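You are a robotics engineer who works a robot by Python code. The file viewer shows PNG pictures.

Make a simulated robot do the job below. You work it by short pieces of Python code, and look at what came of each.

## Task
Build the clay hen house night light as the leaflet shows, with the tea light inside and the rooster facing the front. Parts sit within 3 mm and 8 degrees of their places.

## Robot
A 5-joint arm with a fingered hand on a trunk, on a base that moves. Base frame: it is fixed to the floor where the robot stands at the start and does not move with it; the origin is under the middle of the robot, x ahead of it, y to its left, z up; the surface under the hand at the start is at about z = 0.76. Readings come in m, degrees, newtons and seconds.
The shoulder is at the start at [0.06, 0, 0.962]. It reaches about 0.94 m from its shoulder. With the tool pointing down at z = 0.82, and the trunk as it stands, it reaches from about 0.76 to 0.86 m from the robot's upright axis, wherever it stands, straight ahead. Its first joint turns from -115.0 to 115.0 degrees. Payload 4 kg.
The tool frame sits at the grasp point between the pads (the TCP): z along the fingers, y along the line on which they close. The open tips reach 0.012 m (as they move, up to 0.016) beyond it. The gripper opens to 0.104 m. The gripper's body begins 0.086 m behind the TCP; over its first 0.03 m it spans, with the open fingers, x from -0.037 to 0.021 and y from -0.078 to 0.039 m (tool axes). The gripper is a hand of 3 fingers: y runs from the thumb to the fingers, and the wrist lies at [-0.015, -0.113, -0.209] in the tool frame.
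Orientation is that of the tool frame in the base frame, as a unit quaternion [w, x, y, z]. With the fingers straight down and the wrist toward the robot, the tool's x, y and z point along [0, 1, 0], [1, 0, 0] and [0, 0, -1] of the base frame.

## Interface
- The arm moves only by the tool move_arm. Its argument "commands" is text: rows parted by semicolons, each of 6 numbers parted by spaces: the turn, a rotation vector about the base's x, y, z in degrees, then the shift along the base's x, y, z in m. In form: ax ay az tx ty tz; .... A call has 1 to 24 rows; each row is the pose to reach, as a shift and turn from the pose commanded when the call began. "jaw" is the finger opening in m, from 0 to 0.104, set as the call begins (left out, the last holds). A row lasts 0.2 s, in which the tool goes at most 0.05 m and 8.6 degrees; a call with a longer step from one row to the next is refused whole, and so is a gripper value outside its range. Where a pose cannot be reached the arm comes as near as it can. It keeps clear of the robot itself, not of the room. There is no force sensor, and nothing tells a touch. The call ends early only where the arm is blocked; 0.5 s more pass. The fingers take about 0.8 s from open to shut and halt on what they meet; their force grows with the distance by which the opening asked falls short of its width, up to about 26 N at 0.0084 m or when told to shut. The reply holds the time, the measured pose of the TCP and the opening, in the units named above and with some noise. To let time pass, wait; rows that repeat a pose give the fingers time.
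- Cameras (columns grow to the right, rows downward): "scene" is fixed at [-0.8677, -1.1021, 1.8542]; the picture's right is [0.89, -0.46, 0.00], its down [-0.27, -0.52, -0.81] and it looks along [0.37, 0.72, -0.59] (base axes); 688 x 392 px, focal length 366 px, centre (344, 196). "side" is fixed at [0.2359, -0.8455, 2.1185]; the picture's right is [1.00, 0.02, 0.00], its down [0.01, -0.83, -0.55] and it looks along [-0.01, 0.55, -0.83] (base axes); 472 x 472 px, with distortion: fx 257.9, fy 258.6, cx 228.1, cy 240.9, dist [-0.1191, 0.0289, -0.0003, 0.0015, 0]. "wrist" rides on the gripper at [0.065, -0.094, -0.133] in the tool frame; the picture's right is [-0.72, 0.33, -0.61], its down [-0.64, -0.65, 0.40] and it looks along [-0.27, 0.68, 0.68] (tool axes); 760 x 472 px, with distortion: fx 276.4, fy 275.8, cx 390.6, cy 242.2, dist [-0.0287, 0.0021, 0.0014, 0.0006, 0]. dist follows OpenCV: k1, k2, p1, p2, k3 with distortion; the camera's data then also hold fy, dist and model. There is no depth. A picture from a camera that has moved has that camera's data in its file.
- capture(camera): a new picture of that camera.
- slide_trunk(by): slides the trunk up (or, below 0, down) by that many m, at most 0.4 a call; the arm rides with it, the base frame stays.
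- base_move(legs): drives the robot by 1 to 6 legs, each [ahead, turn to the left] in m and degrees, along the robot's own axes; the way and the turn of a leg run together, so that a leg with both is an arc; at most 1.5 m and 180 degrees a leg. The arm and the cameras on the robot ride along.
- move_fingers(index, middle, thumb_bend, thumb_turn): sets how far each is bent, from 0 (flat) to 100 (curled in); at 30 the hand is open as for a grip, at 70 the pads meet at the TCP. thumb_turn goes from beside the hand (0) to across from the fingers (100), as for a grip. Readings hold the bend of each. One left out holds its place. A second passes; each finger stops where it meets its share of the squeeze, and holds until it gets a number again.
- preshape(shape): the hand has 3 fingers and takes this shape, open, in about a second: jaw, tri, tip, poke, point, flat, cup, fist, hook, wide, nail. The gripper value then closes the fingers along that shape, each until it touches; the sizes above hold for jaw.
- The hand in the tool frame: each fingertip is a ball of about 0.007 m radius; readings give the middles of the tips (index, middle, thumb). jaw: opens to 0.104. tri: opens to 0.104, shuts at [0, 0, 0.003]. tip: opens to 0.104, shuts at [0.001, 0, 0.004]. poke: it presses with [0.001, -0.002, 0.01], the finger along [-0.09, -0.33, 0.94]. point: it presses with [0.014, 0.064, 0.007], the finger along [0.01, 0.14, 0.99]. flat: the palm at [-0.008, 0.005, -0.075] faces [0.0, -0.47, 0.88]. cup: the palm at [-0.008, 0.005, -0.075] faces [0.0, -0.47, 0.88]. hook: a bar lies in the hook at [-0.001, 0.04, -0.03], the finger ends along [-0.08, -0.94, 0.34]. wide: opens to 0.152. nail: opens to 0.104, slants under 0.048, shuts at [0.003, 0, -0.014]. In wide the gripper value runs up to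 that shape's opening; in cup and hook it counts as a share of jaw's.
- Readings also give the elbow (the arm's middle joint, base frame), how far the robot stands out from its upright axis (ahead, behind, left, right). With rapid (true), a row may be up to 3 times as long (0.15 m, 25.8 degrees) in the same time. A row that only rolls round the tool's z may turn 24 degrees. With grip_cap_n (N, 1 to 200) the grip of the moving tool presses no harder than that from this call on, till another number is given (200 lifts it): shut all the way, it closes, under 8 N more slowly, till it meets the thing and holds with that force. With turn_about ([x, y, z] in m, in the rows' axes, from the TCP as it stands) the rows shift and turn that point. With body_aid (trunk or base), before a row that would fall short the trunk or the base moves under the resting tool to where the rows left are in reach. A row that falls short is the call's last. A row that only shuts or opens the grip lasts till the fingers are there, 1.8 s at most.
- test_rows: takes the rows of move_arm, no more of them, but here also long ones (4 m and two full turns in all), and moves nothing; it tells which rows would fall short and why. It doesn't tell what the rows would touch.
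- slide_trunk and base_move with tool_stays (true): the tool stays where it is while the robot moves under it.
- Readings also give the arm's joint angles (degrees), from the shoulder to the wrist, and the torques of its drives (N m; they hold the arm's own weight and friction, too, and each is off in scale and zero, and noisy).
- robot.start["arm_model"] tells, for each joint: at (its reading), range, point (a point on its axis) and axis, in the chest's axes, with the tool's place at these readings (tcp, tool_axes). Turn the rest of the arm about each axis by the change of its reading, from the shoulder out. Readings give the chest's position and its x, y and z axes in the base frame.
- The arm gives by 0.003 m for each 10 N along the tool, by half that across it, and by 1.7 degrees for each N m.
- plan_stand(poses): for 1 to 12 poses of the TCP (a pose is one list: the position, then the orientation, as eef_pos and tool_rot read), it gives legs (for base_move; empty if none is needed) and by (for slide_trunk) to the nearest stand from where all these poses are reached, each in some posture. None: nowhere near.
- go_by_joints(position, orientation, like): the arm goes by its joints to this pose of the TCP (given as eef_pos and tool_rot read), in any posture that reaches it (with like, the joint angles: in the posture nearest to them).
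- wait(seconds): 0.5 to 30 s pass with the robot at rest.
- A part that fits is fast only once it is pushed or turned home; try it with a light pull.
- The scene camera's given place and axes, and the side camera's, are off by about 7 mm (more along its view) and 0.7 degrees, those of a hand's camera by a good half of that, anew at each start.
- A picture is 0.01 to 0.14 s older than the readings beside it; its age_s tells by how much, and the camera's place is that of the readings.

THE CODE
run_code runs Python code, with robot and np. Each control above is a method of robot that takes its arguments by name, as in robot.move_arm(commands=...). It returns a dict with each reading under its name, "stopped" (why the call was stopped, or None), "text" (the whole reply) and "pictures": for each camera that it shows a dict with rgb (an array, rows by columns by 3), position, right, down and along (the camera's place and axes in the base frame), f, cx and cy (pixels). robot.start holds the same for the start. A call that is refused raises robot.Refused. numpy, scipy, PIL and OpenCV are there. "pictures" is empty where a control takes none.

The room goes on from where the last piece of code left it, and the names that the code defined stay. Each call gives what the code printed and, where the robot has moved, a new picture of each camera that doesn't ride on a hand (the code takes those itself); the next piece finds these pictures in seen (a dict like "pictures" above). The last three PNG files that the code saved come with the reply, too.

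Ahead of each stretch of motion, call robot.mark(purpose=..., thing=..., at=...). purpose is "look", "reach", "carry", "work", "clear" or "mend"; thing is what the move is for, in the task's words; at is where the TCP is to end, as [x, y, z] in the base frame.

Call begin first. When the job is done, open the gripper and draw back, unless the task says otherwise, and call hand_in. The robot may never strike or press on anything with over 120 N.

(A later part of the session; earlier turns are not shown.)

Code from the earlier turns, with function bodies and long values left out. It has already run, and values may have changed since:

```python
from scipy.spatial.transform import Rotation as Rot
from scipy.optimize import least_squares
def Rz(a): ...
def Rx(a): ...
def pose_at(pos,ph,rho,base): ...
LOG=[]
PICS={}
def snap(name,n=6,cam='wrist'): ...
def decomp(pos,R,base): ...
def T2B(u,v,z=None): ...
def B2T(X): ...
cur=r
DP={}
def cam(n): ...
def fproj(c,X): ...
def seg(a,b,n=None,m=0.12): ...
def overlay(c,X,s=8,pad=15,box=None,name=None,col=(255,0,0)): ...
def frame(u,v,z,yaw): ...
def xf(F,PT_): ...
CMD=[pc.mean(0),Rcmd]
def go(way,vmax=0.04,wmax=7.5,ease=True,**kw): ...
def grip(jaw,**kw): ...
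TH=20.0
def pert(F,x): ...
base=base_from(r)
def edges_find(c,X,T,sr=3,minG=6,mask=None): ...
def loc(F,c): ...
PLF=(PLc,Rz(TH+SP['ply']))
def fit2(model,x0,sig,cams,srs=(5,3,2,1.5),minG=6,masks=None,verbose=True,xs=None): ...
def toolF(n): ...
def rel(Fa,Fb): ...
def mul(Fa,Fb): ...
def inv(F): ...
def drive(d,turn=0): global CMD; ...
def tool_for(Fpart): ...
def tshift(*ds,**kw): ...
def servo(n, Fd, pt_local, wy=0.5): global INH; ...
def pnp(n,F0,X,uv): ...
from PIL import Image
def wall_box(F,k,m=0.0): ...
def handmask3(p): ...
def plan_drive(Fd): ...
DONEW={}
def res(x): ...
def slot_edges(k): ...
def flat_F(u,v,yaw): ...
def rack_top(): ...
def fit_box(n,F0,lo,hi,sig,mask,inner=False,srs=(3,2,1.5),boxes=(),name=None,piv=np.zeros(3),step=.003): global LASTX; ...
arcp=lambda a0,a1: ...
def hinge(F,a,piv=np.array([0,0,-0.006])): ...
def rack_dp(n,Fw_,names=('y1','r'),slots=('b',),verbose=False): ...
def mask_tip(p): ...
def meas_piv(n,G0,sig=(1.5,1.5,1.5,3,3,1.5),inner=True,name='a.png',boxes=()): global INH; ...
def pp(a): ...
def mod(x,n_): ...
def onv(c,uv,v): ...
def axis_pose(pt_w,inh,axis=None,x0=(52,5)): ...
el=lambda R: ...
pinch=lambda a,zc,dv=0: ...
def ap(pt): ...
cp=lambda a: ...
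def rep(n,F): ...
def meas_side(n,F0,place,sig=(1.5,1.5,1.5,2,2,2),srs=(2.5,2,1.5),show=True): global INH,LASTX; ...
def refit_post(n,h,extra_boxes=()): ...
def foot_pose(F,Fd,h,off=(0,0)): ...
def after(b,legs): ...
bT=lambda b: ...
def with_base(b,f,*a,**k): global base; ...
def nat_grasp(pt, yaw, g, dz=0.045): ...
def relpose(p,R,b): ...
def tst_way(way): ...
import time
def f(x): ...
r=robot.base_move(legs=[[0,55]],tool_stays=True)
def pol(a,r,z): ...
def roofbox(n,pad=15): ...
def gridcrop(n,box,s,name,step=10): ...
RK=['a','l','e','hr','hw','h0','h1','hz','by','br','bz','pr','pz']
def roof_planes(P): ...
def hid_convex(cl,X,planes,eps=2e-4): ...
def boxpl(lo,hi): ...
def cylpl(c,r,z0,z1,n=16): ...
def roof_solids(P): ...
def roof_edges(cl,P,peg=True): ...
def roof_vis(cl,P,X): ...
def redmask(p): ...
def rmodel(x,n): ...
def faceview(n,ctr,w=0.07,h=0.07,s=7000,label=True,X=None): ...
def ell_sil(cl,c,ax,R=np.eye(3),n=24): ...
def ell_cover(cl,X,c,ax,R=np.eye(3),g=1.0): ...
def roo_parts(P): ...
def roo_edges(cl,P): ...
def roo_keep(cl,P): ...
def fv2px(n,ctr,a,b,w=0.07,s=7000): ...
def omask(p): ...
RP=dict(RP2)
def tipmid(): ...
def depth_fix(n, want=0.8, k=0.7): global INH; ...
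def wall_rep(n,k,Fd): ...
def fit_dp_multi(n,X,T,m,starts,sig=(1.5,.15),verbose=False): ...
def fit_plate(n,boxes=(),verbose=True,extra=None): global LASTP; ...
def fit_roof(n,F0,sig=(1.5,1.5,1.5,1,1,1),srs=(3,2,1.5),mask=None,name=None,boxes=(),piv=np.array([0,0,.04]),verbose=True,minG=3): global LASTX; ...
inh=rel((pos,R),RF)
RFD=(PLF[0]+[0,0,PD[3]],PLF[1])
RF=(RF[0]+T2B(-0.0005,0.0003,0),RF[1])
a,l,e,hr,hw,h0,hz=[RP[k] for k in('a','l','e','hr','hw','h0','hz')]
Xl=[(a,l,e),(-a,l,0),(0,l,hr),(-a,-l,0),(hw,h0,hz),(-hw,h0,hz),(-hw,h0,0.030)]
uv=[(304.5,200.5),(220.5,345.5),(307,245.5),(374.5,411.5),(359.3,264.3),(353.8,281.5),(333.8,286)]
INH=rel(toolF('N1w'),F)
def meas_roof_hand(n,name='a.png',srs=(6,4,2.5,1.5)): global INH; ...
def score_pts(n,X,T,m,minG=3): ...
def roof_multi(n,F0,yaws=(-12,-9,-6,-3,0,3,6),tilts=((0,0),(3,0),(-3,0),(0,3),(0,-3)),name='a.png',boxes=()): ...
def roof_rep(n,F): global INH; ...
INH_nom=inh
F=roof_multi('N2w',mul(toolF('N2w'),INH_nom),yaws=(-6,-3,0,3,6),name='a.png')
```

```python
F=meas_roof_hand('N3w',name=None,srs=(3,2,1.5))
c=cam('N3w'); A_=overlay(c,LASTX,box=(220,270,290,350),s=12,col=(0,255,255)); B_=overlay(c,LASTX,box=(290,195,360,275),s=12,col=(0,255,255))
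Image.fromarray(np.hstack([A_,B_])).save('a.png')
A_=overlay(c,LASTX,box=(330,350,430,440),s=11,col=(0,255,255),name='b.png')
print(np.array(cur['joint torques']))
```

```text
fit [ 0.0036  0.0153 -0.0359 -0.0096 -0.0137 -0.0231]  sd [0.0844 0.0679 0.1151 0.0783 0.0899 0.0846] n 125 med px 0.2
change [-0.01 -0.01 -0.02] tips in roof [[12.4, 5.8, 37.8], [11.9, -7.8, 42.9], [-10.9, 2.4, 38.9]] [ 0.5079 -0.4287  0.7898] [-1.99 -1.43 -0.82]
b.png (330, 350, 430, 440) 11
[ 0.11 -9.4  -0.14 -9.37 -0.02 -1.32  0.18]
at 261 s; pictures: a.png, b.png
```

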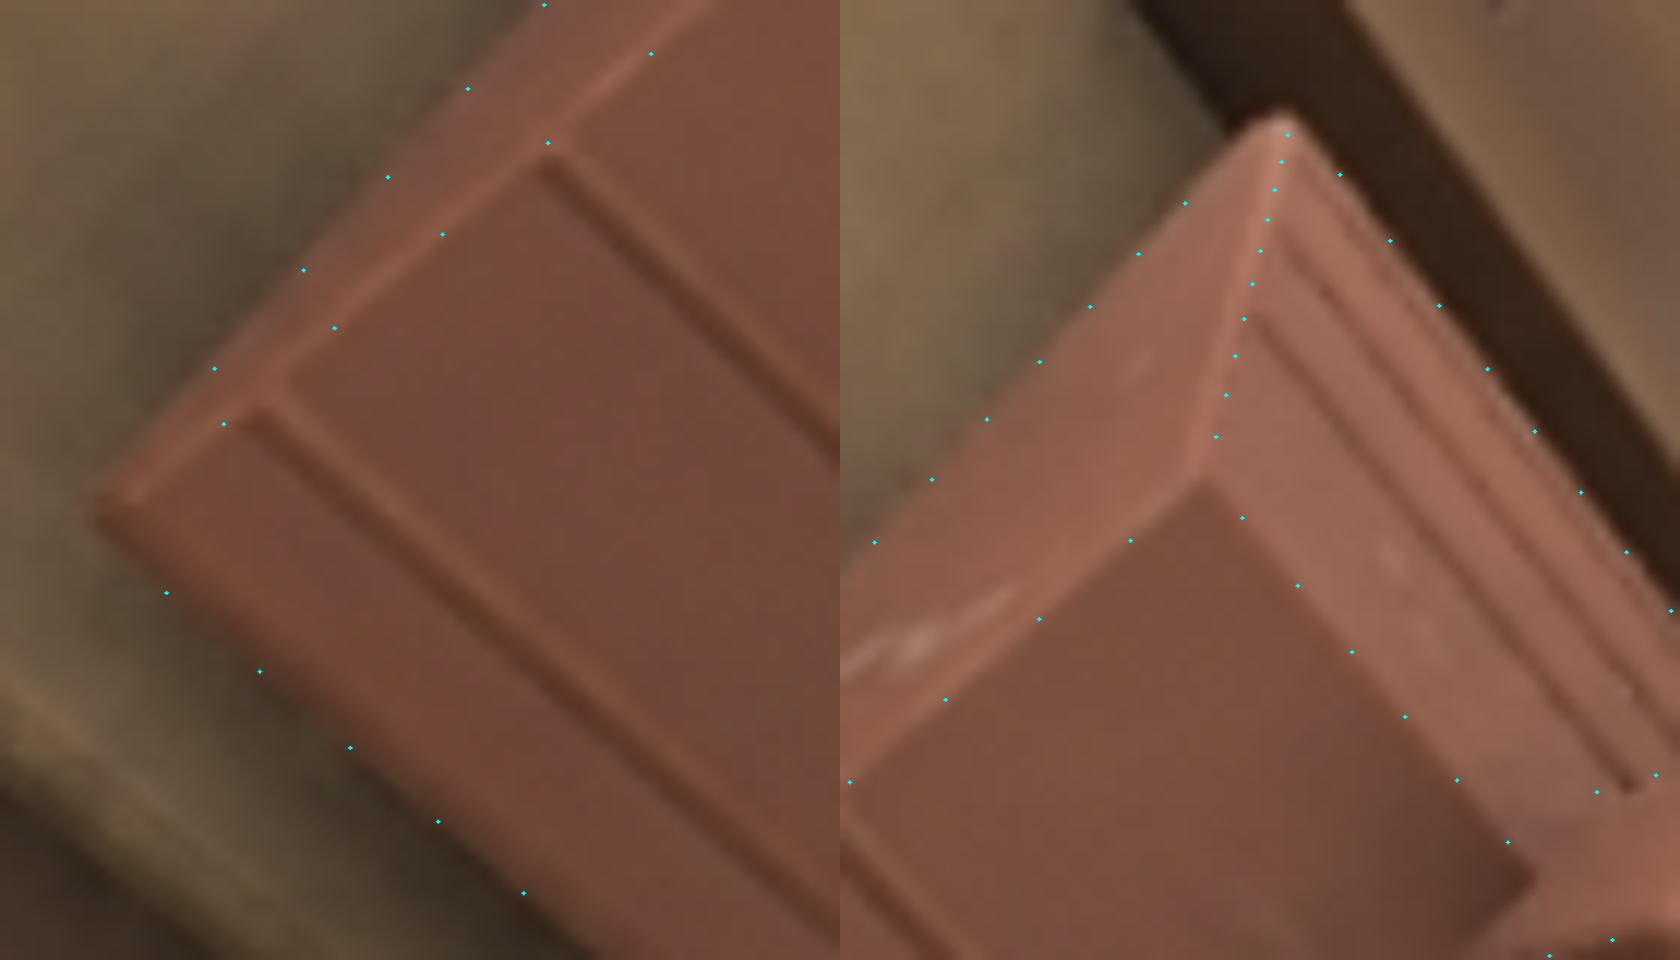

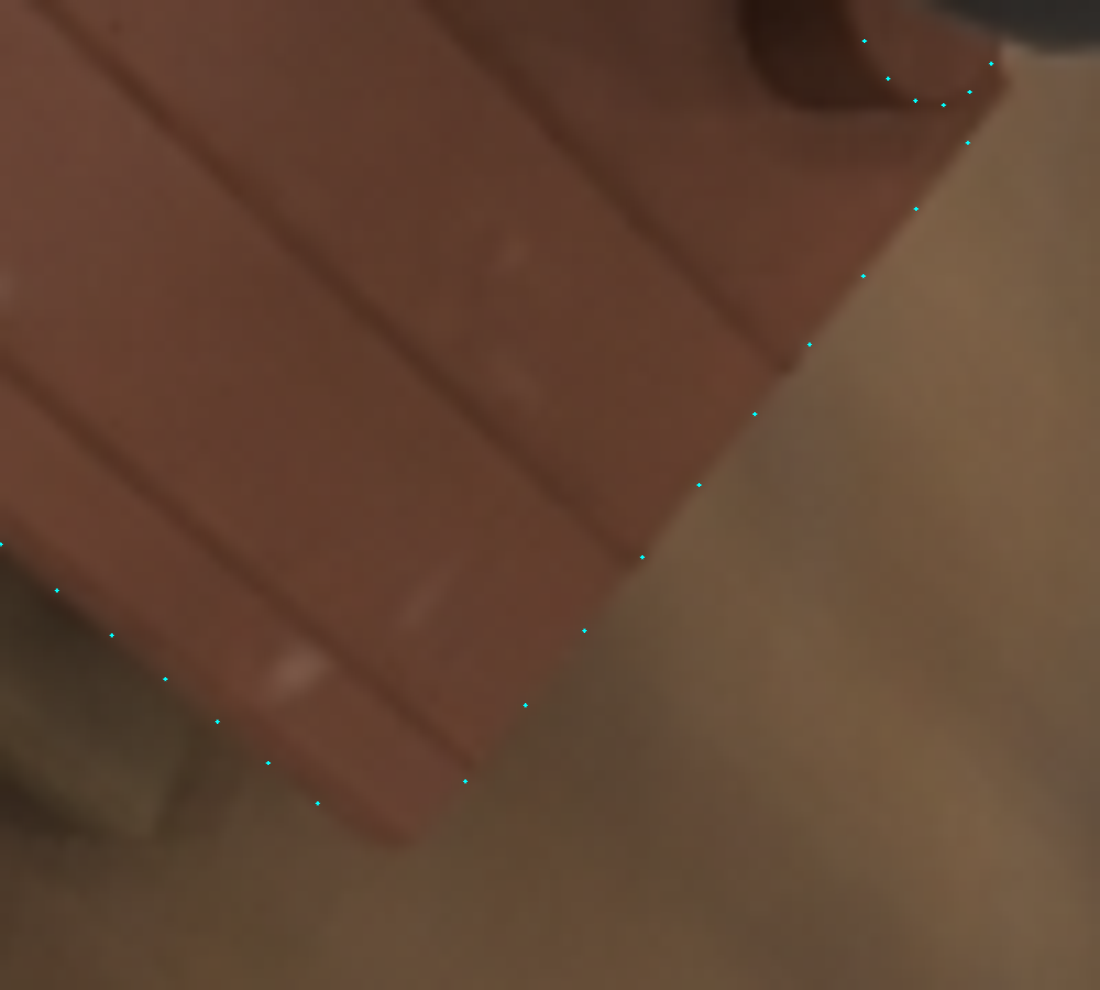

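```python
# joint refinement of the roof model with the near views
vs=['W0','B3w','D3w','C3w','B1w','B4w','K5w','M0w','M9w','N0w','N1w','N3w']
Fs={n:fit_roof(n,RF,sig=(1.5,1.5,1.5,.2,.2,.3),verbose=False,mask=redmask(PICS[n])) for n in vs[:9]}
Fs['N0w']=fit_roof('N0w',RF,sig=(2,2,2,.3,.3,.5),srs=(5,3,2,1.5),verbose=False); Fs['N3w']=F
Fs['N1w']=fit_roof('N1w',frame(0.5062,-0.4251,0.7761,11.1),sig=(1,1,1,1,1,1),srs=(4,3,2,1.5),verbose=False)
cams={n:cam(n) for n in vs}; CL={n:loc(Fs[n],cams[n]) for n in vs}; KEEP={n:roof_vis(CL[n],RP,roof_edges(CL[n],RP)[0]) for n in vs}
masks={n:(redmask(PICS[n]) if n in vs[:9] else handmask3(PICS[n])) for n in vs}
def rmodel2(x,n):
    P={k:RP[k]+x[i]/1000 for i,k in enumerate(RK)}; j=len(RK)+6*vs.index(n); G=pert(Fs[n],np.r_[x[j:j+3]/1000,x[j+3:j+6]])
    X,T=roof_edges(CL[n],P); return xf(G,(X[KEEP[n]],T[KEEP[n]]))
sg=[.5]*len(RK)+sum([[.6,.6,.6]+([.12]*3 if n not in('N1w','N3w') else [1]*3) for n in vs],[])
x=fit2(rmodel2,np.zeros(len(sg)),sg,cams,(2,1.5),3,masks,False)
RP={k:RP[k]+x[i]/1000 for i,k in enumerate(RK)}; print({k:round(float(v*1000),2) for k,v in RP.items()}); print(x[len(RK):].reshape(-1,6).round(2))
F=fit_roof('N3w',F,sig=(1.5,1.5,1.5,2,2,2),srs=(2,1.5)); roof_rep('N3w',F)
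Fd=(RFD[0]+[0,0,0.033],RFD[1]); d,w=plan_drive(Fd); az0,ph0,rho0=decomp(*CMD,base); print(B2T(np.array(w[:3])),w[3:],ph0,rho0)
go([list(CMD[0]+[0,0,0.03]+(np.array(w[:3])-CMD[0])*[.15,.15,0])+[ph0,rho0],w],vmax=0.022)
snap('N4w',3); DP['N4w']=np.zeros(6); F=roof_multi('N4w',mul(toolF('N4w'),INH),yaws=(-3,0,3,6,10),tilts=((0,0),)); roof_rep('N4w',F); plan_drive(Fd)
```

```text
{'a': 51.3, 'l': 61.48, 'e': 4.23, 'hr': 33.77, 'hw': 6.61, 'h0': 34.4, 'h1': -18.5, 'hz': 46.33, 'by': -43.03, 'br': 10.74, 'bz': 37.54, 'pr': 3.11, 'pz': 48.39}
[[ 0.08 -0.03 -0.25  0.07  0.07 -0.01]
 [ 0.05 -0.07 -0.02  0.09  0.04  0.02]
 [ 0.05 -0.08 -0.04  0.14  0.08  0.01]
 [ 0.03 -0.04  0.04  0.06  0.12 -0.01]
 [-0.06 -0.09  0.52 -0.11  0.13  0.  ]
 [ 0.03  0.01  0.11 -0.04  0.07  0.02]
 [ 0.03 -0.17  0.06 -0.01  0.04 -0.02]
 [ 0.03 -0.06  0.05  0.02  0.04  0.01]
 [ 0.15 -0.13 -0.12  0.01  0.02  0.01]
 [-0.08  0.03  0.21  0.05  0.1  -0.03]
 [-0.22  0.17  0.38  0.31  0.18 -0.01]
 [ 0.05 -0.06 -0.02  0.09  0.02  0.01]]
 fit [ 0.0642 -0.155  -0.0875  0.0758 -0.056  -0.0026]  sd [0.0824 0.0651 0.0986 0.0785 0.0825 0.0813] n 125 med px 0.17
N3w change [ 0.05 -0.08 -0.01] tips in roof [[12.4, 5.9, 37.8], [11.9, -7.7, 43.0], [-10.9, 2.5, 39.0]] [ 0.5079 -0.4288  0.7897] [-1.93 -1.5  -0.82]
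drive -0.2226 base after [0.0831 0.0127] az -17.2 ph,rho 47.6 -24.7 J [-73.   0. 125.  12. -25.]
[ 0.5425 -0.4128  0.9258] [np.float64(47.60066729924186), np.float64(-24.689335377530078)] 45.62119787212737 -26.856448012364474
t 262.4 pos [0.6515, -0.2037, 0.9246] q [0.131, 0.555, 0.82, -0.06] w 0.0073 bend [66.0, 68.0, 66.0, 100.0] J [-72.6, 0.6, 0.0, 125.0, 0.0, 11.9, -24.7] tau [0.32, -9.82, -0.31, -10.88, -0.11, -1.46, 0.14] base [0.1492, -0.1733, -69.9] chest [0.1495, -0.1684, 0.9617]  
 rows 6 meas-cmd mm [ 2.  -0.4 -0.4] [ 0.5 -1.3 -1.2] deg [-0.12 -0.13  0.03] tips [[0.005, 0.012, 0.0046], [-0.0105, 0.0104, 0.0029], [0.0005, -0.0111, 0.0021]]
scores [72, 31, 27, 26, 25]
 fit [ 0.1674 -0.1808 -0.473  -0.3508 -0.5282 -0.1605]  sd [0.088  0.0642 0.1366 0.1028 0.1413 0.0715] n 100 med px 0.15
a.png (210, 180, 441, 450) 4
N4w change [ 0.51  0.61 -7.81] tips in roof [[12.2, 8.4, 37.3], [12.9, -6.0, 43.4], [-10.0, 0.8, 39.8]] [ 0.5428 -0.4163  0.8828] [ 0.36  0.52 -7.76]
drive -0.1592 base after [ 0.0833 -0.0508] az -9.7 ph,rho 46.9 -25.2 J [-80.  -3. 129.  11. -25.]
at 262 s; pictures: scene, side, a.png
```

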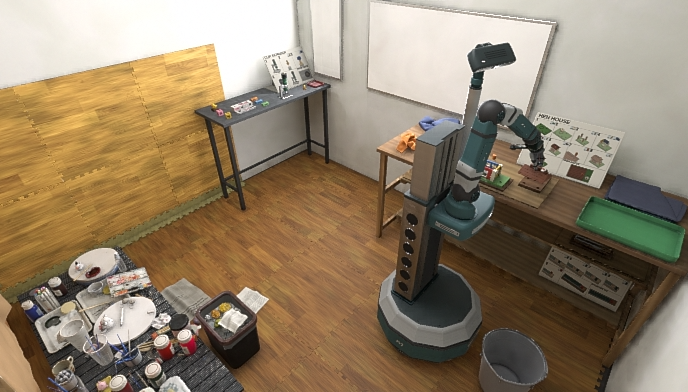

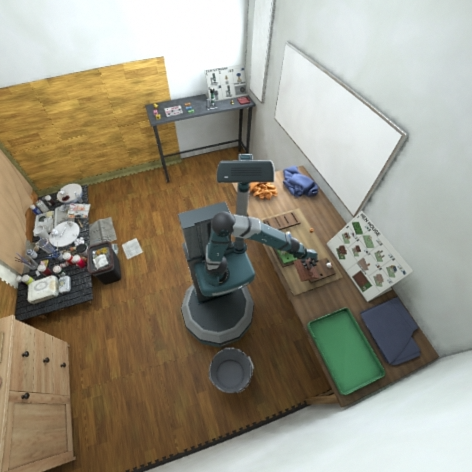

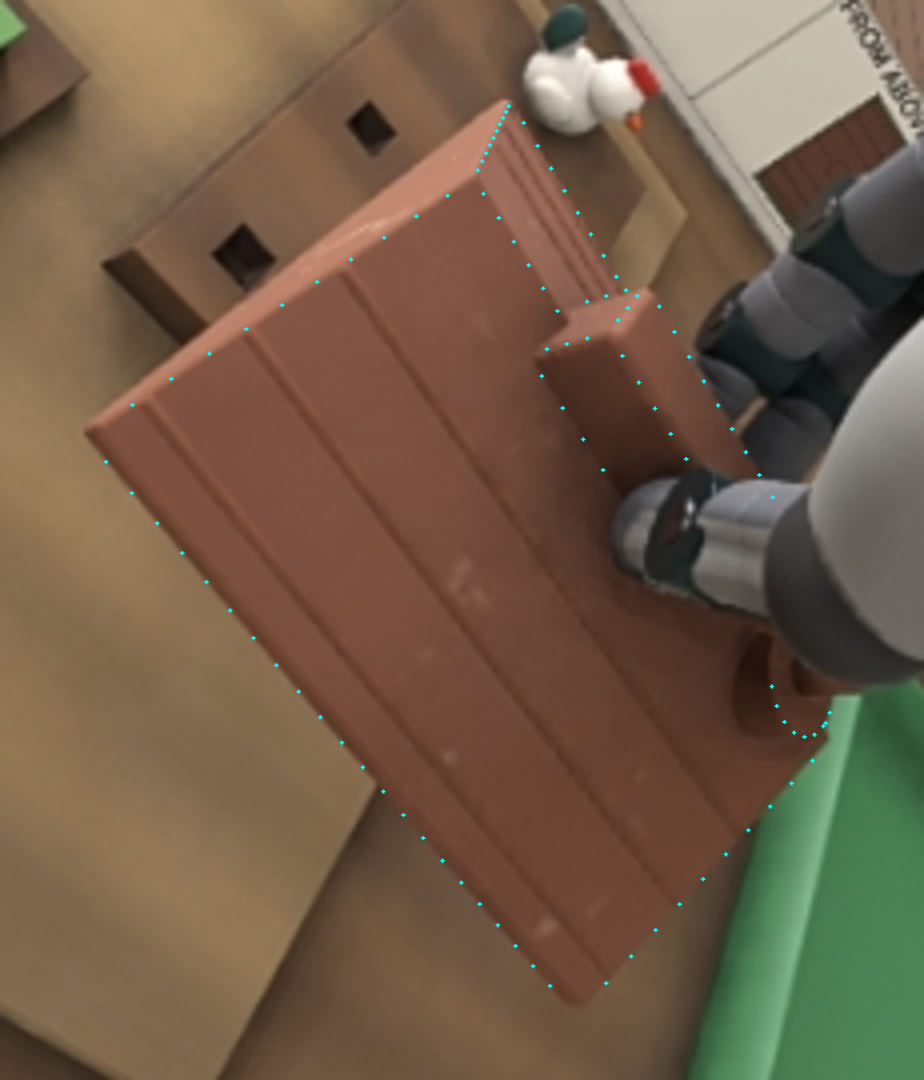

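```python
drive(-0.161,0)
n='N5w'; snap(n,3); DP[n]=np.zeros(6); F=roof_multi(n,mul(toolF(n),INH),yaws=(-6,-3,0,3,6,10),tilts=((0,0),),name=None); roof_rep(n,F); plan_drive(Fd)
w=servo(n,Fd,[0,0,0],1.0); print(B2T((np.array(w[:3])-CMD[0])*1000),w[3:])
overlay(cam(n),LASTX,box=(0,0,760,472),s=2,name='a.png',col=(0,255,255));
```

```text
t 264.1 pos [0.597, -0.054, 0.9254] q [0.132, 0.556, 0.819, -0.061] w 0.0073 bend [68.0, 67.0, 65.0, 100.0] J [-72.6, 0.6, 0.0, 125.1, 0.0, 11.8, -24.7] tau [0.61, -9.28, -1.04, -11.32, 0.03, -1.35, 0.18] base [0.0961, -0.02, -70.0] chest [0.0947, -0.0196, 0.9628]  
base [ 0.0823 -0.0508] -90.0 cmd [ 0.5421 -0.2557  0.925 ] off plane [0.05 0.   0.01]
scores [88, 76, 35, 31, 30]
 fit [ 0.0158 -0.0025 -0.0921 -0.0513 -0.1188 -0.0011]  sd [0.0685 0.0495 0.1032 0.0668 0.1042 0.0509] n 109 med px 0.1
N5w change [ 2.01  4.12 11.09] tips in roof [[12.4, 7.5, 37.5], [12.2, -7.8, 42.8], [-10.0, 2.2, 39.0]] [ 0.5382 -0.2584  0.8827] [2.72 4.4  3.16]
drive -0.1055 base after [0.0823 0.0547] az -21.6 ph,rho 42.4 -26.4 J [-68.   1. 127.   4. -26.]
 rest of turn [ 6.02 -1.13  5.39] joints [-79.  -4. 132.   5. -18.]
[-3.2999 62.3388  1.5891] [np.float64(42.99787413838895), np.float64(-18.03111073193039)]
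a.png (0, 0, 760, 472) 1
at 264 s; pictures: scene, side, a.png
```

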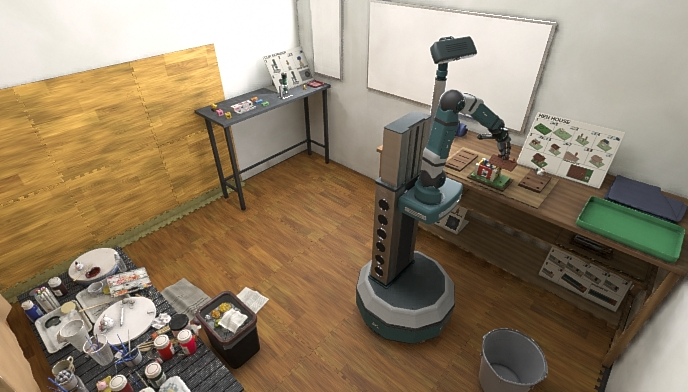

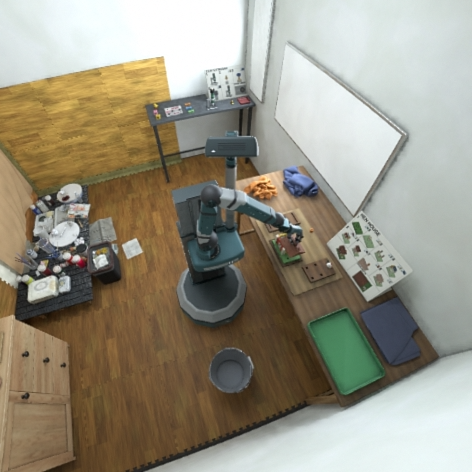

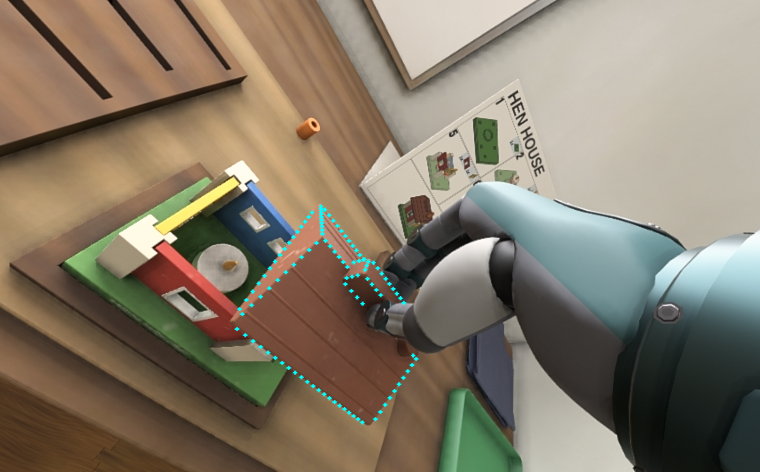

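```python
def tri_edge(views,p0,dirv,zs,us):
    out=[]
    for z in zs:
        for du in us:
            sc=0
            for n in views:
                c=cam(n); X,T=seg(T2B(p0[0]+du[0],p0[1]+du[1],z),T2B(p0[0]+du[0]+dirv[0],p0[1]+du[1]+dirv[1],z),14,.05)
                e=edges_find(c,X,T,1.5,3,handmask3(PICS[n])); r=((fproj(c,X)-e[0])*e[1]).sum(1)[e[2]]; sc+=np.exp(-.5*(r/.4)**2).sum()
            out.append((round(sc,1),round(z,4),du))
    return sorted(out,key=lambda o:-o[0])[:4]
zs=np.arange(0.760,0.772,0.0005)
print('post rack front bottom edge',tri_edge(['M9w','M4w','M8w'],(0.585,-0.36),(0,-0.09),zs,[(0,0)]))
print('post rack left bottom edge',tri_edge(['K4w','K5w','K6w'],(0.59,-0.3517),(0.14,0),zs,[(0,0)]))
print('rack top edges',tri_edge(['M9w','M4w','M8w'],(0.585,-0.36),(0,-0.09),np.arange(0.781,0.789,.0005),[(0,0)]),tri_edge(['K4w','K5w','K6w'],(0.59,-0.3517),(0.14,0),np.arange(0.781,0.789,.0005),[(0,0)]))
for L in LOG[:75]:
    ft=np.array(L['fingertips'])
    print(L['time_s'],L['shape'],L['width'],L['bend'][:3],(ft[:,:2]*1000).round(1).tolist())
```

```text
post rack front bottom edge [(np.float64(25.6), np.float64(0.766), (0, 0)), (np.float64(25.2), np.float64(0.7655), (0, 0)), (np.float64(20.4), np.float64(0.765), (0, 0)), (np.float64(19.8), np.float64(0.7665), (0, 0))]
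post rack left bottom edge [(np.float64(30.9), np.float64(0.7655), (0, 0)), (np.float64(29.8), np.float64(0.766), (0, 0)), (np.float64(25.8), np.float64(0.765), (0, 0)), (np.float64(22.2), np.float64(0.7665), (0, 0))]
rack top edges [(np.float64(20.5), np.float64(0.783), (0, 0)), (np.float64(19.2), np.float64(0.7825), (0, 0)), (np.float64(17.8), np.float64(0.7835), (0, 0)), (np.float64(17.2), np.float64(0.782), (0, 0))] [(np.float64(31.5), np.float64(0.782), (0, 0)), (np.float64(30.9), np.float64(0.7815), (0, 0)), (np.float64(24.2), np.float64(0.781), (0, 0)), (np.float64(23.2), np.float64(0.7825), (0, 0))]
4.4 jaw 0.0707 [43.0, 43.0, 43.0] [[6.0, 40.9], [-10.9, 42.0], [-0.1, -42.3]]
6.7 jaw 0.0604 [47.0, 47.0, 47.0] [[6.1, 37.0], [-11.2, 36.8], [-0.1, -37.1]]
8.5 jaw 0.0611 [47.0, 47.0, 46.0] [[6.1, 37.0], [-11.2, 36.8], [0.0, -37.5]]
10.2 jaw 0.0297 [59.0, 61.0, 56.0] [[6.8, 20.9], [-10.7, 19.1], [0.6, -26.1]]
12.3 jaw 0.028 [59.0, 61.0, 57.0] [[6.8, 20.9], [-10.8, 19.5], [0.6, -26.1]]
13.2 jaw 0.028 [59.0, 61.0, 57.0] [[6.8, 20.9], [-10.8, 19.5], [0.6, -26.1]]
14.1 jaw 0.0288 [59.0, 62.0, 57.0] [[6.8, 20.9], [-11.6, 18.1], [0.6, -26.1]]
15.6 jaw 0.0556 [48.0, 49.0, 48.0] [[5.3, 35.5], [-10.7, 35.0], [0.3, -35.7]]
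17.4 jaw 0.043 [54.0, 54.0, 53.0] [[5.8, 28.0], [-10.5, 28.1], [0.4, -28.7]]
29.7 jaw 0.043 [54.0, 54.0, 53.0] [[5.8, 28.0], [-10.5, 28.1], [0.4, -28.7]]
31.9 jaw 0.041 [55.0, 55.0, 55.0] [[5.6, 27.0], [-11.6, 26.4], [0.4, -27.1]]
33.0 jaw 0.041 [55.0, 55.0, 55.0] [[5.6, 27.0], [-11.6, 26.4], [0.4, -27.1]]
34.7 jaw 0.0138 [65.0, 66.0, 64.0] [[6.4, 12.7], [-10.7, 12.2], [0.1, -14.5]]
36.8 jaw 0.0122 [66.0, 66.0, 66.0] [[6.0, 12.6], [-11.2, 11.4], [0.9, -14.5]]
38.4 jaw 0.0121 [66.0, 66.0, 66.0] [[6.0, 12.6], [-11.2, 11.4], [0.5, -13.7]]
39.7 jaw 0.0121 [66.0, 66.0, 66.0] [[6.0, 12.6], [-11.2, 11.4], [0.5, -13.7]]
40.6 jaw 0.0121 [66.0, 66.0, 66.0] [[6.0, 12.6], [-11.2, 11.4], [0.5, -13.7]]
41.5 jaw 0.0121 [67.0, 66.0, 65.0] [[6.0, 12.6], [-11.3, 12.0], [0.5, -13.7]]
42.1 jaw 0.0124 [67.0, 67.0, 65.0] [[6.0, 12.6], [-11.3, 12.0], [0.5, -13.7]]
42.9 jaw 0.0118 [66.0, 67.0, 65.0] [[4.4, 12.6], [-11.6, 11.1], [1.0, -13.7]]
43.3 jaw 0.0118 [66.0, 67.0, 65.0] [[4.4, 12.6], [-11.6, 11.1], [1.0, -13.7]]
44.5 jaw 0.04 [55.0, 54.0, 55.0] [[5.5, 26.9], [-10.8, 27.8], [0.3, -29.0]]
45.7 jaw 0.0404 [54.0, 54.0, 55.0] [[5.5, 26.9], [-10.8, 27.8], [-0.4, -28.7]]
47.3 jaw 0.0404 [54.0, 54.0, 55.0] [[5.5, 26.9], [-10.8, 27.8], [-0.4, -28.7]]
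48.2 jaw 0.0404 [54.0, 54.0, 55.0] [[5.5, 26.9], [-10.8, 27.8], [-0.4, -28.7]]
49.5 jaw 0.0404 [54.0, 54.0, 55.0] [[5.5, 26.9], [-10.8, 27.8], [-0.4, -28.7]]
51.0 jaw 0.013 [65.0, 65.0, 64.0] [[7.1, 12.5], [-11.3, 13.0], [0.2, -15.1]]
53.1 jaw 0.0135 [66.0, 66.0, 64.0] [[6.9, 11.5], [-9.7, 13.1], [0.2, -15.1]]
54.9 jaw 0.0135 [66.0, 66.0, 64.0] [[6.9, 11.5], [-9.7, 13.1], [0.2, -15.1]]
59.7 jaw 0.0129 [66.0, 66.0, 64.0] [[6.9, 11.5], [-11.0, 12.4], [1.1, -14.8]]
61.3 jaw 0.0127 [66.0, 66.0, 64.0] [[6.9, 11.5], [-11.0, 12.4], [-0.1, -15.6]]
62.2 jaw 0.0127 [66.0, 66.0, 64.0] [[6.9, 11.5], [-11.0, 12.4], [-0.1, -15.6]]
63.2 jaw 0.0127 [66.0, 66.0, 64.0] [[6.9, 11.5], [-11.0, 12.4], [-0.1, -15.6]]
64.3 jaw 0.0393 [54.0, 55.0, 55.0] [[6.0, 26.7], [-11.2, 27.1], [-0.6, -29.8]]
65.9 jaw 0.0395 [54.0, 55.0, 55.0] [[6.0, 26.7], [-11.2, 27.1], [-0.6, -29.8]]
70.9 jaw 0.0395 [54.0, 55.0, 55.0] [[6.0, 26.7], [-11.2, 27.1], [-0.6, -29.8]]
72.9 jaw 0.0395 [54.0, 55.0, 55.0] [[6.0, 26.7], [-11.2, 27.1], [-0.6, -29.8]]
73.8 jaw 0.0395 [54.0, 55.0, 55.0] [[6.0, 26.7], [-11.2, 27.1], [-0.6, -29.8]]
75.1 jaw 0.0395 [54.0, 55.0, 55.0] [[6.0, 26.7], [-11.2, 27.1], [-0.6, -29.8]]
76.6 jaw 0.0143 [67.0, 66.0, 63.0] [[7.0, 11.3], [-10.8, 12.0], [-0.2, -16.8]]
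78.9 jaw 0.0121 [67.0, 67.0, 63.0] [[7.0, 11.3], [-10.8, 12.0], [-1.3, -16.7]]
80.3 jaw 0.0122 [67.0, 67.0, 63.0] [[7.0, 11.3], [-10.8, 12.0], [0.4, -16.6]]
81.6 jaw 0.0122 [67.0, 67.0, 63.0] [[7.0, 11.3], [-10.8, 12.0], [0.4, -16.6]]
82.7 jaw 0.0107 [69.0, 66.0, 63.0] [[6.7, 9.3], [-10.7, 11.8], [-2.6, -16.8]]
83.3 jaw 0.0115 [69.0, 67.0, 63.0] [[6.1, 10.1], [-11.1, 10.6], [0.7, -16.5]]
83.9 jaw 0.011 [67.0, 67.0, 63.0] [[4.4, 10.5], [-11.1, 10.6], [0.7, -16.5]]
84.5 jaw 0.0109 [67.0, 67.0, 63.0] [[3.0, 11.1], [-11.1, 10.6], [0.7, -16.5]]
85.0 jaw 0.011 [67.0, 67.0, 63.0] [[3.0, 11.1], [-11.1, 10.6], [-0.4, -16.3]]
85.9 jaw 0.0111 [67.0, 66.0, 63.0] [[3.5, 9.7], [-11.1, 11.8], [-2.4, -15.9]]
86.8 jaw 0.011 [67.0, 66.0, 63.0] [[3.5, 9.7], [-11.1, 11.8], [-2.4, -15.9]]
87.6 jaw 0.011 [67.0, 66.0, 63.0] [[3.5, 9.7], [-11.1, 11.8], [-2.4, -15.9]]
88.4 jaw 0.0106 [68.0, 66.0, 63.0] [[7.6, 9.6], [-11.1, 11.8], [-2.4, -17.0]]
89.3 jaw 0.0088 [69.0, 67.0, 65.0] [[6.2, 7.5], [-10.9, 11.5], [-2.6, -14.0]]
90.4 jaw 0.01 [69.0, 67.0, 64.0] [[7.1, 8.3], [-10.9, 11.5], [-2.8, -13.9]]
91.8 jaw 0.0082 [69.0, 67.0, 65.0] [[6.2, 7.6], [-11.2, 11.7], [-3.5, -15.1]]
93.6 jaw 0.0077 [68.0, 66.0, 65.0] [[6.2, 7.6], [-10.8, 10.8], [-3.5, -15.1]]
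94.5 jaw 0.0077 [68.0, 67.0, 65.0] [[6.2, 7.6], [-10.8, 10.8], [-3.5, -15.1]]
95.4 jaw 0.0077 [68.0, 67.0, 65.0] [[6.2, 7.6], [-10.8, 10.8], [-3.5, -15.1]]
96.8 jaw 0.0412 [54.0, 54.0, 54.0] [[6.1, 28.1], [-11.5, 27.1], [-0.8, -27.8]]
98.0 jaw 0.0412 [55.0, 54.0, 54.0] [[5.6, 26.8], [-11.5, 27.1], [-0.8, -27.8]]
99.8 jaw 0.0412 [55.0, 54.0, 54.0] [[5.6, 26.8], [-11.5, 27.1], [-0.8, -27.8]]
101.7 jaw 0.0412 [55.0, 54.0, 54.0] [[5.6, 26.8], [-11.5, 27.1], [-0.8, -27.8]]
102.9 jaw 0.0412 [55.0, 54.0, 54.0] [[5.6, 26.8], [-11.5, 27.1], [-0.8, -27.8]]
104.2 jaw 0.0148 [66.0, 66.0, 64.0] [[4.6, 13.0], [-11.4, 12.8], [0.6, -13.8]]
106.5 jaw 0.0153 [66.0, 66.0, 63.0] [[7.0, 12.7], [-10.8, 12.8], [-0.3, -15.4]]
108.6 jaw 0.0141 [66.0, 66.0, 64.0] [[5.2, 13.7], [-11.5, 12.0], [0.4, -15.8]]
109.8 jaw 0.0147 [66.0, 66.0, 64.0] [[6.3, 13.6], [-11.5, 12.0], [0.4, -15.8]]
110.4 jaw 0.0147 [66.0, 66.0, 64.0] [[6.3, 13.6], [-11.5, 12.0], [0.4, -15.8]]
111.5 jaw 0.0147 [66.0, 66.0, 64.0] [[6.3, 13.6], [-11.5, 12.0], [0.4, -15.8]]
112.3 jaw 0.0147 [66.0, 66.0, 64.0] [[6.3, 13.6], [-11.5, 12.0], [0.4, -15.8]]
113.4 jaw 0.04 [55.0, 55.0, 56.0] [[6.0, 26.7], [-10.1, 27.0], [-0.3, -26.9]]
114.7 jaw 0.0406 [55.0, 54.0, 55.0] [[6.0, 26.7], [-10.1, 27.0], [-0.3, -26.9]]
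116.7 jaw 0.0286 [58.0, 59.0, 59.0] [[5.8, 21.3], [-11.3, 21.9], [-0.4, -23.2]]
117.5 jaw 0.0286 [58.0, 59.0, 59.0] [[5.8, 21.3], [-11.3, 21.9], [-0.4, -23.2]]
119.2 jaw 0.0004 [70.0, 70.0, 68.0] [[7.4, 5.3], [-11.5, 6.1], [0.3, -9.6]]
at 264 s; pictures: none, as the robot has not moved
```

```python
drive(-0.046,0)
def roof_boxes(F,m=0.001):
    return [(F,(-RP['a']-m,-RP['l']-m,-m),(RP['a']+m,RP['l']+m,.005)),(F,(-.035,-RP['l']-m,0),(.035,RP['l']+m,.015)),(F,(-.017,-RP['l']-m,0),(.017,RP['l']+m,.026)),(F,(-.007,-RP['l'],0),(.007,RP['l'],.047)),(F,(-.033,-.043,-.011),(.033,.043,0))]
def meas_roof(n,yaws=(-9,-6,-3,0,3,6,9),new=True,name='a.png'):
    global INH
    if new: snap(n,3)
    DP[n]=np.zeros(6); F=roof_multi(n,mul(toolF(n),INH),yaws=yaws,tilts=((0,0),),name=None); XR=LASTX.copy(); I=rel(toolF(n),F); T0=toolF(n)
    wb=[wall_box(G,kk,.0005) for kk,G in DONEW.values()]
    fit_plate(n,wb+roof_boxes(F,.002)); F=mul(toolF(n),I); XR=xf(mul(toolF(n),inv(T0)),(XR,XR))[0]; roof_rep(n,F); G=rel(RFD,F)
    print(' roof off its place mm',(G[0]*1000).round(2),'turn',Rot.from_matrix(G[1]).as_rotvec(degrees=True).round(2))
    print(' lip corners (du,dv,over walls)',[((G[0]+G[1]@[sx*.03,sy*.04,-.01]-[sx*.03,sy*.04,0])*1000).round(1).tolist() for sx in(1,-1) for sy in(1,-1)])
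    overlay(cam(n),np.vstack([XR,LASTP]),name=name,pad=15,s=5,col=(0,255,255)); return F
F=meas_roof('N6w'); Fd=(RFD[0]+[0,0,0.018],RFD[1]); plan_drive(Fd)
w=servo('N6w',Fd,[0,0,0],0.1); print(B2T((np.array(w[:3])-CMD[0])*1000),w[3:],decomp(*CMD,base))
```

```text
t 265.2 pos [0.5818, -0.0117, 0.9243] q [0.132, 0.556, 0.819, -0.061] w 0.0061 bend [69.0, 67.0, 65.0, 100.0] J [-72.6, 0.6, 0.0, 125.1, 0.0, 11.8, -24.7] tau [0.57, -9.2, -0.5, -10.96, -0.03, -1.28, 0.16] base [0.0758, 0.0226, -70.0] chest [0.0792, 0.0246, 0.9619]  
base [ 0.0828 -0.004 ] -90.0 cmd [ 0.5417 -0.2091  0.925 ] off plane [0.06 0.   0.01]
scores [78, 78, 78, 77, 38]
 fit [ 0.0318 -0.0869 -0.219  -0.0596 -0.2439 -0.0259]  sd [0.0777 0.0674 0.1177 0.0782 0.1075 0.0578] n 107 med px 0.2
 plate fit [-1.67 -0.26 -1.17 -0.14 -0.06  0.25] score 83.2 of 134
N6w change [0.14 1.38 3.51] tips in roof [[10.7, 8.7, 37.9], [11.8, -8.7, 44.9], [-10.4, 2.7, 40.1]] [ 0.537  -0.2106  0.8801] [2.83 5.63 7.01]
 roof off its place mm [ -2.09 -17.09  29.03] turn [2.83 5.63 6.99]
 lip corners (du,dv,over walls) [[-8.2, -13.3, 18.4], [1.3, -12.6, 14.0], [-7.5, -20.7, 24.1], [2.0, -20.0, 19.7]]
a.png (124, 191, 425, 443) 4
drive -0.0874 base after [0.0828 0.0834] az -24.8 ph,rho 41.1 -25.8 J [-65.   4. 127.   0. -26.]
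 rest of turn [ 0.1  -0.04  9.64] joints [-75.  -1. 132.   0. -25.]
[ -2.6417  18.9657 -10.8752] [np.float64(41.174150175407654), np.float64(-25.45122393625332)] (np.float64(2.5926003230783943), np.float64(47.4460516966897), np.float64(-24.746015255024158))
at 265 s; pictures: scene, side, a.png
```

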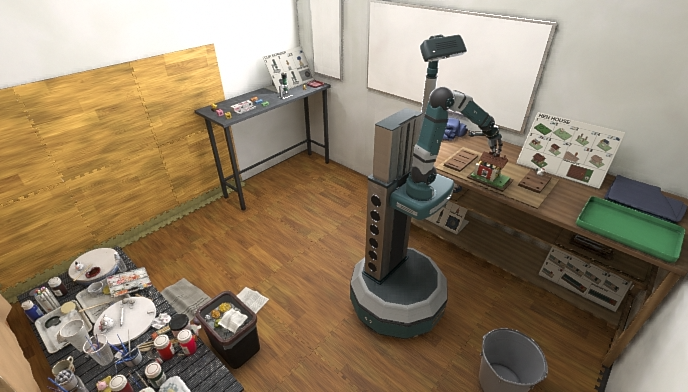

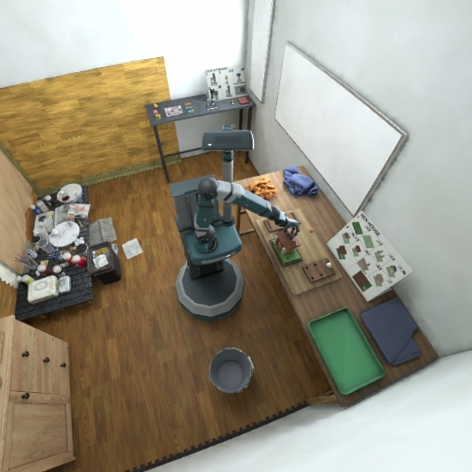

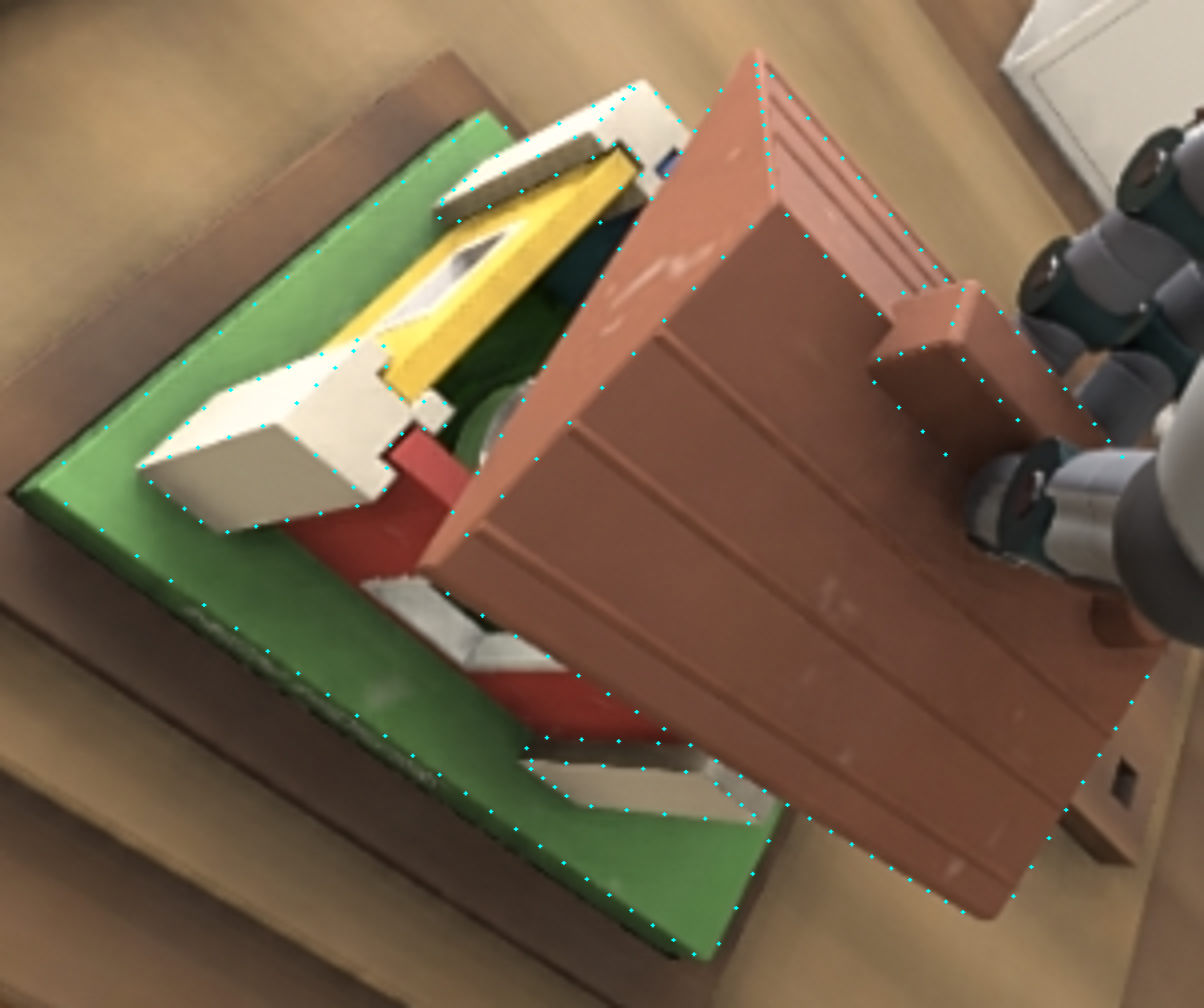

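```python
Fd=(RFD[0]+[0,0,0.0165],RFD[1]); w=servo('N6w',Fd,[0,0,0],0.1)
go([list(np.array(w[:3])+[0,0,0.006]+T2B(0,-.004,0))+w[3:],w],vmax=0.012,wmax=3)
grip(0.006)
F=meas_roof('N7w',yaws=(-15,-12,-9,-6,-3,0,3,6))
```

```text
rest of turn [ 0.1  -0.04  9.64] joints [-75.  -1. 132.  -0. -25.]
t 266.7 pos [0.5715, 0.0048, 0.9126] q [0.178, 0.538, 0.823, -0.027] w 0.0062 bend [69.0, 67.0, 65.0, 100.0] J [-74.7, -1.2, 0.0, 132.3, 0.0, 0.3, -25.4] tau [0.43, -8.44, -0.88, -11.51, 0.03, -1.35, 0.25] base [0.0758, 0.0225, -70.0] chest [0.0794, 0.0243, 0.9619]  
 rows 5 meas-cmd mm [ 2.  -1.   1.3] [-0.1 -0.9 -0. ] deg [-0.03  0.15  0.08] tips [[0.008, 0.0094, 0.0041], [-0.0107, 0.0111, 0.004], [-0.0018, -0.0135, 0.0028]]
t 267.4 pos [0.5724, 0.0053, 0.9116] q [0.178, 0.538, 0.823, -0.027] w 0.0089 bend [66.0, 66.0, 65.0, 100.0] J [-74.7, -1.1, 0.0, 132.2, 0.0, 0.2, -25.4] tau [0.62, -9.14, -0.16, -10.41, 0.01, -1.46, 0.18] base [0.0758, 0.0226, -70.0] chest [0.0793, 0.0243, 0.9619]  
 rows 1 meas-cmd mm [ 2.1 -0.3 -0.7] [ 0.8 -0.4 -1. ] deg [-0.02  0.22  0.02] tips [[0.0085, 0.0098, 0.0053], [-0.0107, 0.0121, 0.0044], [-0.0001, -0.0162, 0.0033]]
scores [80, 80, 62, 50, 32]
 fit [-0.0355 -0.1048 -0.2473 -0.0372 -0.397   0.0083]  sd [0.0932 0.0603 0.1124 0.0739 0.1023 0.0632] n 113 med px 0.2
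 plate fit [-0.81  0.37 -1.32 -0.18 -0.03  0.12] score 70.9 of 101
N7w change [ 2.82 -0.69 -0.85] tips in roof [[13.5, 8.1, 38.8], [13.8, -9.4, 47.1], [-13.3, 2.2, 40.2]] [ 0.5384 -0.1912  0.865 ] [ 3.05 -0.19  8.59]
 roof off its place mm [-0.69  2.29 13.98] turn [ 3.05 -0.19  8.57]
 lip corners (du,dv,over walls) [[-7.0, 6.8, 6.3], [4.9, 7.8, 2.1], [-6.3, -2.1, 5.9], [5.6, -1.1, 1.7]]
a.png (140, 188, 421, 469) 4
at 267 s; pictures: scene, side, a.png
```

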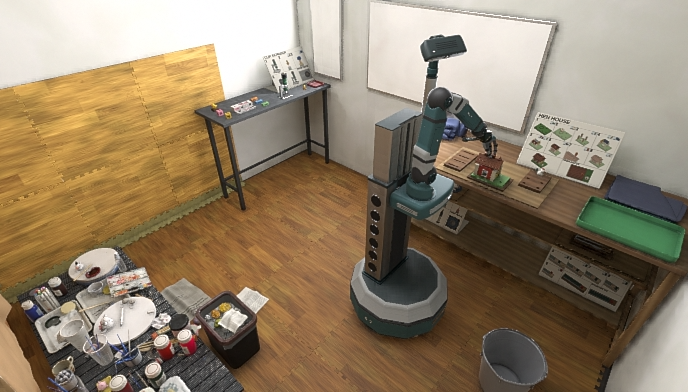

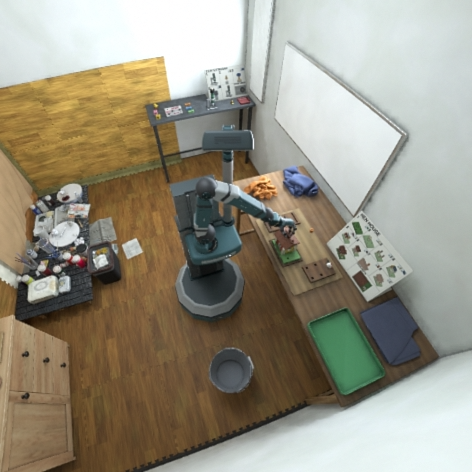

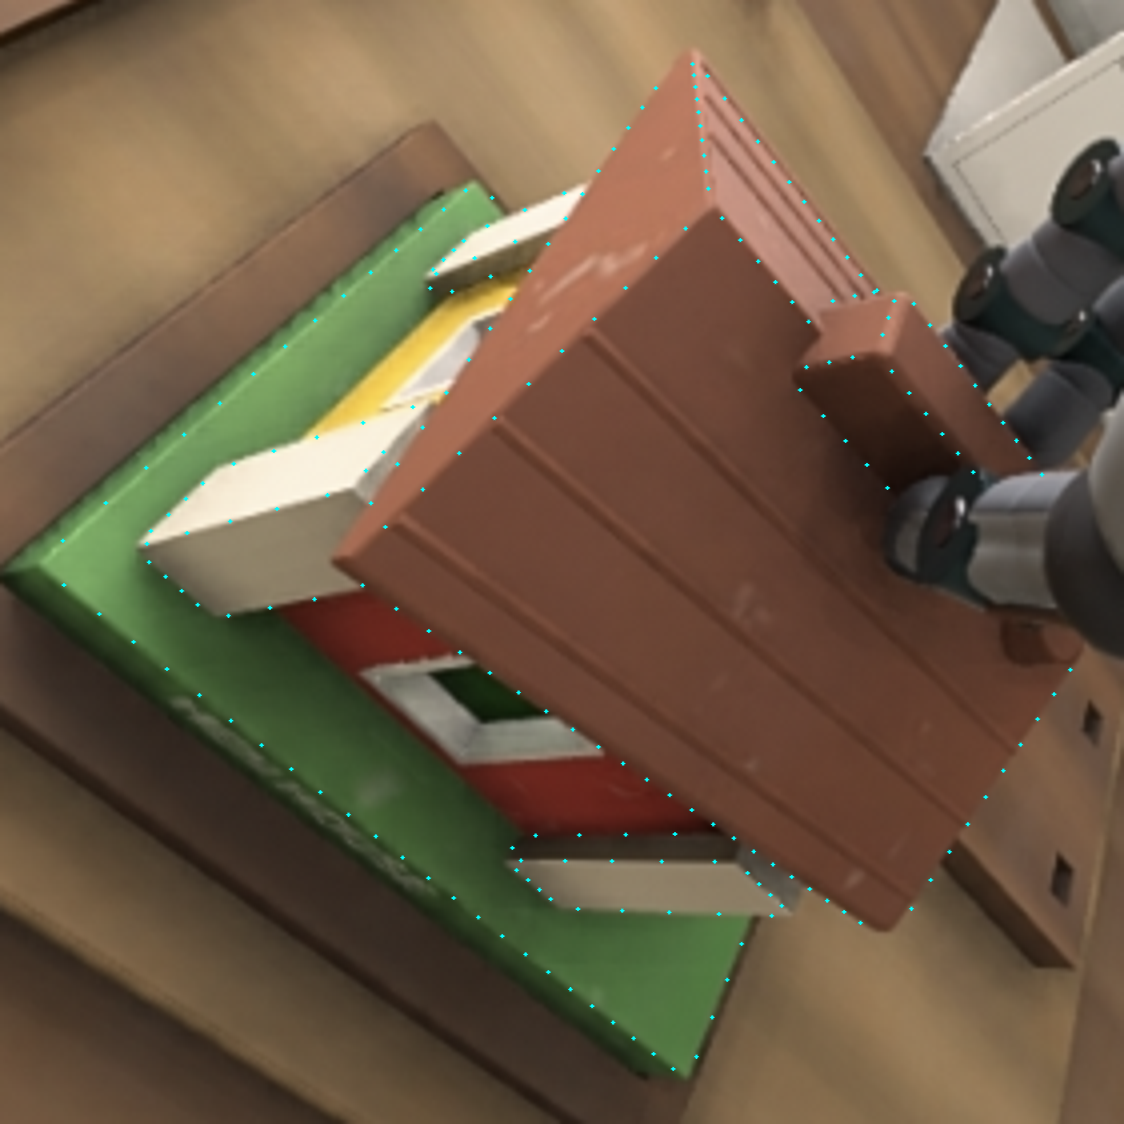

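```python
def pivot_pose(n,Fd,piv=np.array([0,0.0035,0.040])):
    # commanded pose that puts the roof at Fd if it may pivot in the grip about its own x through piv
    Fn=mul(toolF(n),INH); inh=rel(CMD,Fn); pl=inh[0]+inh[1]@piv; tgt=Fd[0]+Fd[1]@piv
    def mk(x):
        pos=tgt.copy()
        for i in range(4): R=pose_at(pos,x[0],x[1],base)[0]; pos=tgt-R@pl
        return pos,R
    s=least_squares(lambda x:Rot.from_matrix(mk(x)[1]@inh[1]@Rx(x[2])@Fd[1].T).as_rotvec(degrees=True),list(decomp(*CMD,base)[1:])+[0])
    pos,R=mk(s.x); return list(pos)+list(s.x[:2]),s.x[2]
def roofF(du,dv,h,yaw,tilt=0): return RFD[0]+RFD[1]@np.array([du,dv,h])/1000,RFD[1]@Rz(yaw)@Rx(tilt)
ctr=np.mean([rel(PLF,G)[0] for k,G in DONEW.values()],0)*1000; print('walls centre',ctr.round(2),{p:(rel(PLF,G)[0]*1000).round(1).tolist() for p,(k,G) in DONEW.items()})
ws=[pivot_pose('N7w',roofF(0.2,-0.2,h,y)) for h,y in ((12.0,7.8),(11.0,6.6),(10.8,5.4),(10.8,4.2),(10.8,3.3))]
for w,g in ws: print(B2T((np.array(w[:3])-CMD[0])*1000).round(1),np.round(w[3:],1),round(g,1))
print(Rx(90)@[0,1,0])
```

```text
walls centre [ 0.18 -0.79 60.94] {'back': [37.0, -0.6, 61.2], 'left': [-0.7, 45.5, 61.2], 'right': [-0.2, -47.5, 60.9], 'front': [-35.3, -0.5, 60.5]}
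[ 1.  -0.5 -2.1] [ 41.9 -24.5] -4.0
[ 1.1 -0.7 -3.1] [ 42.4 -22.9] -5.3
[ 1.1 -0.8 -3.4] [ 42.9 -21.3] -6.5
[ 1.2 -1.  -3.4] [ 43.3 -19.8] -7.7
[ 1.2 -1.2 -3.4] [ 43.6 -18.6] -8.6
[0. 0. 1.]
at 267 s; pictures: none, as the robot has not moved
```

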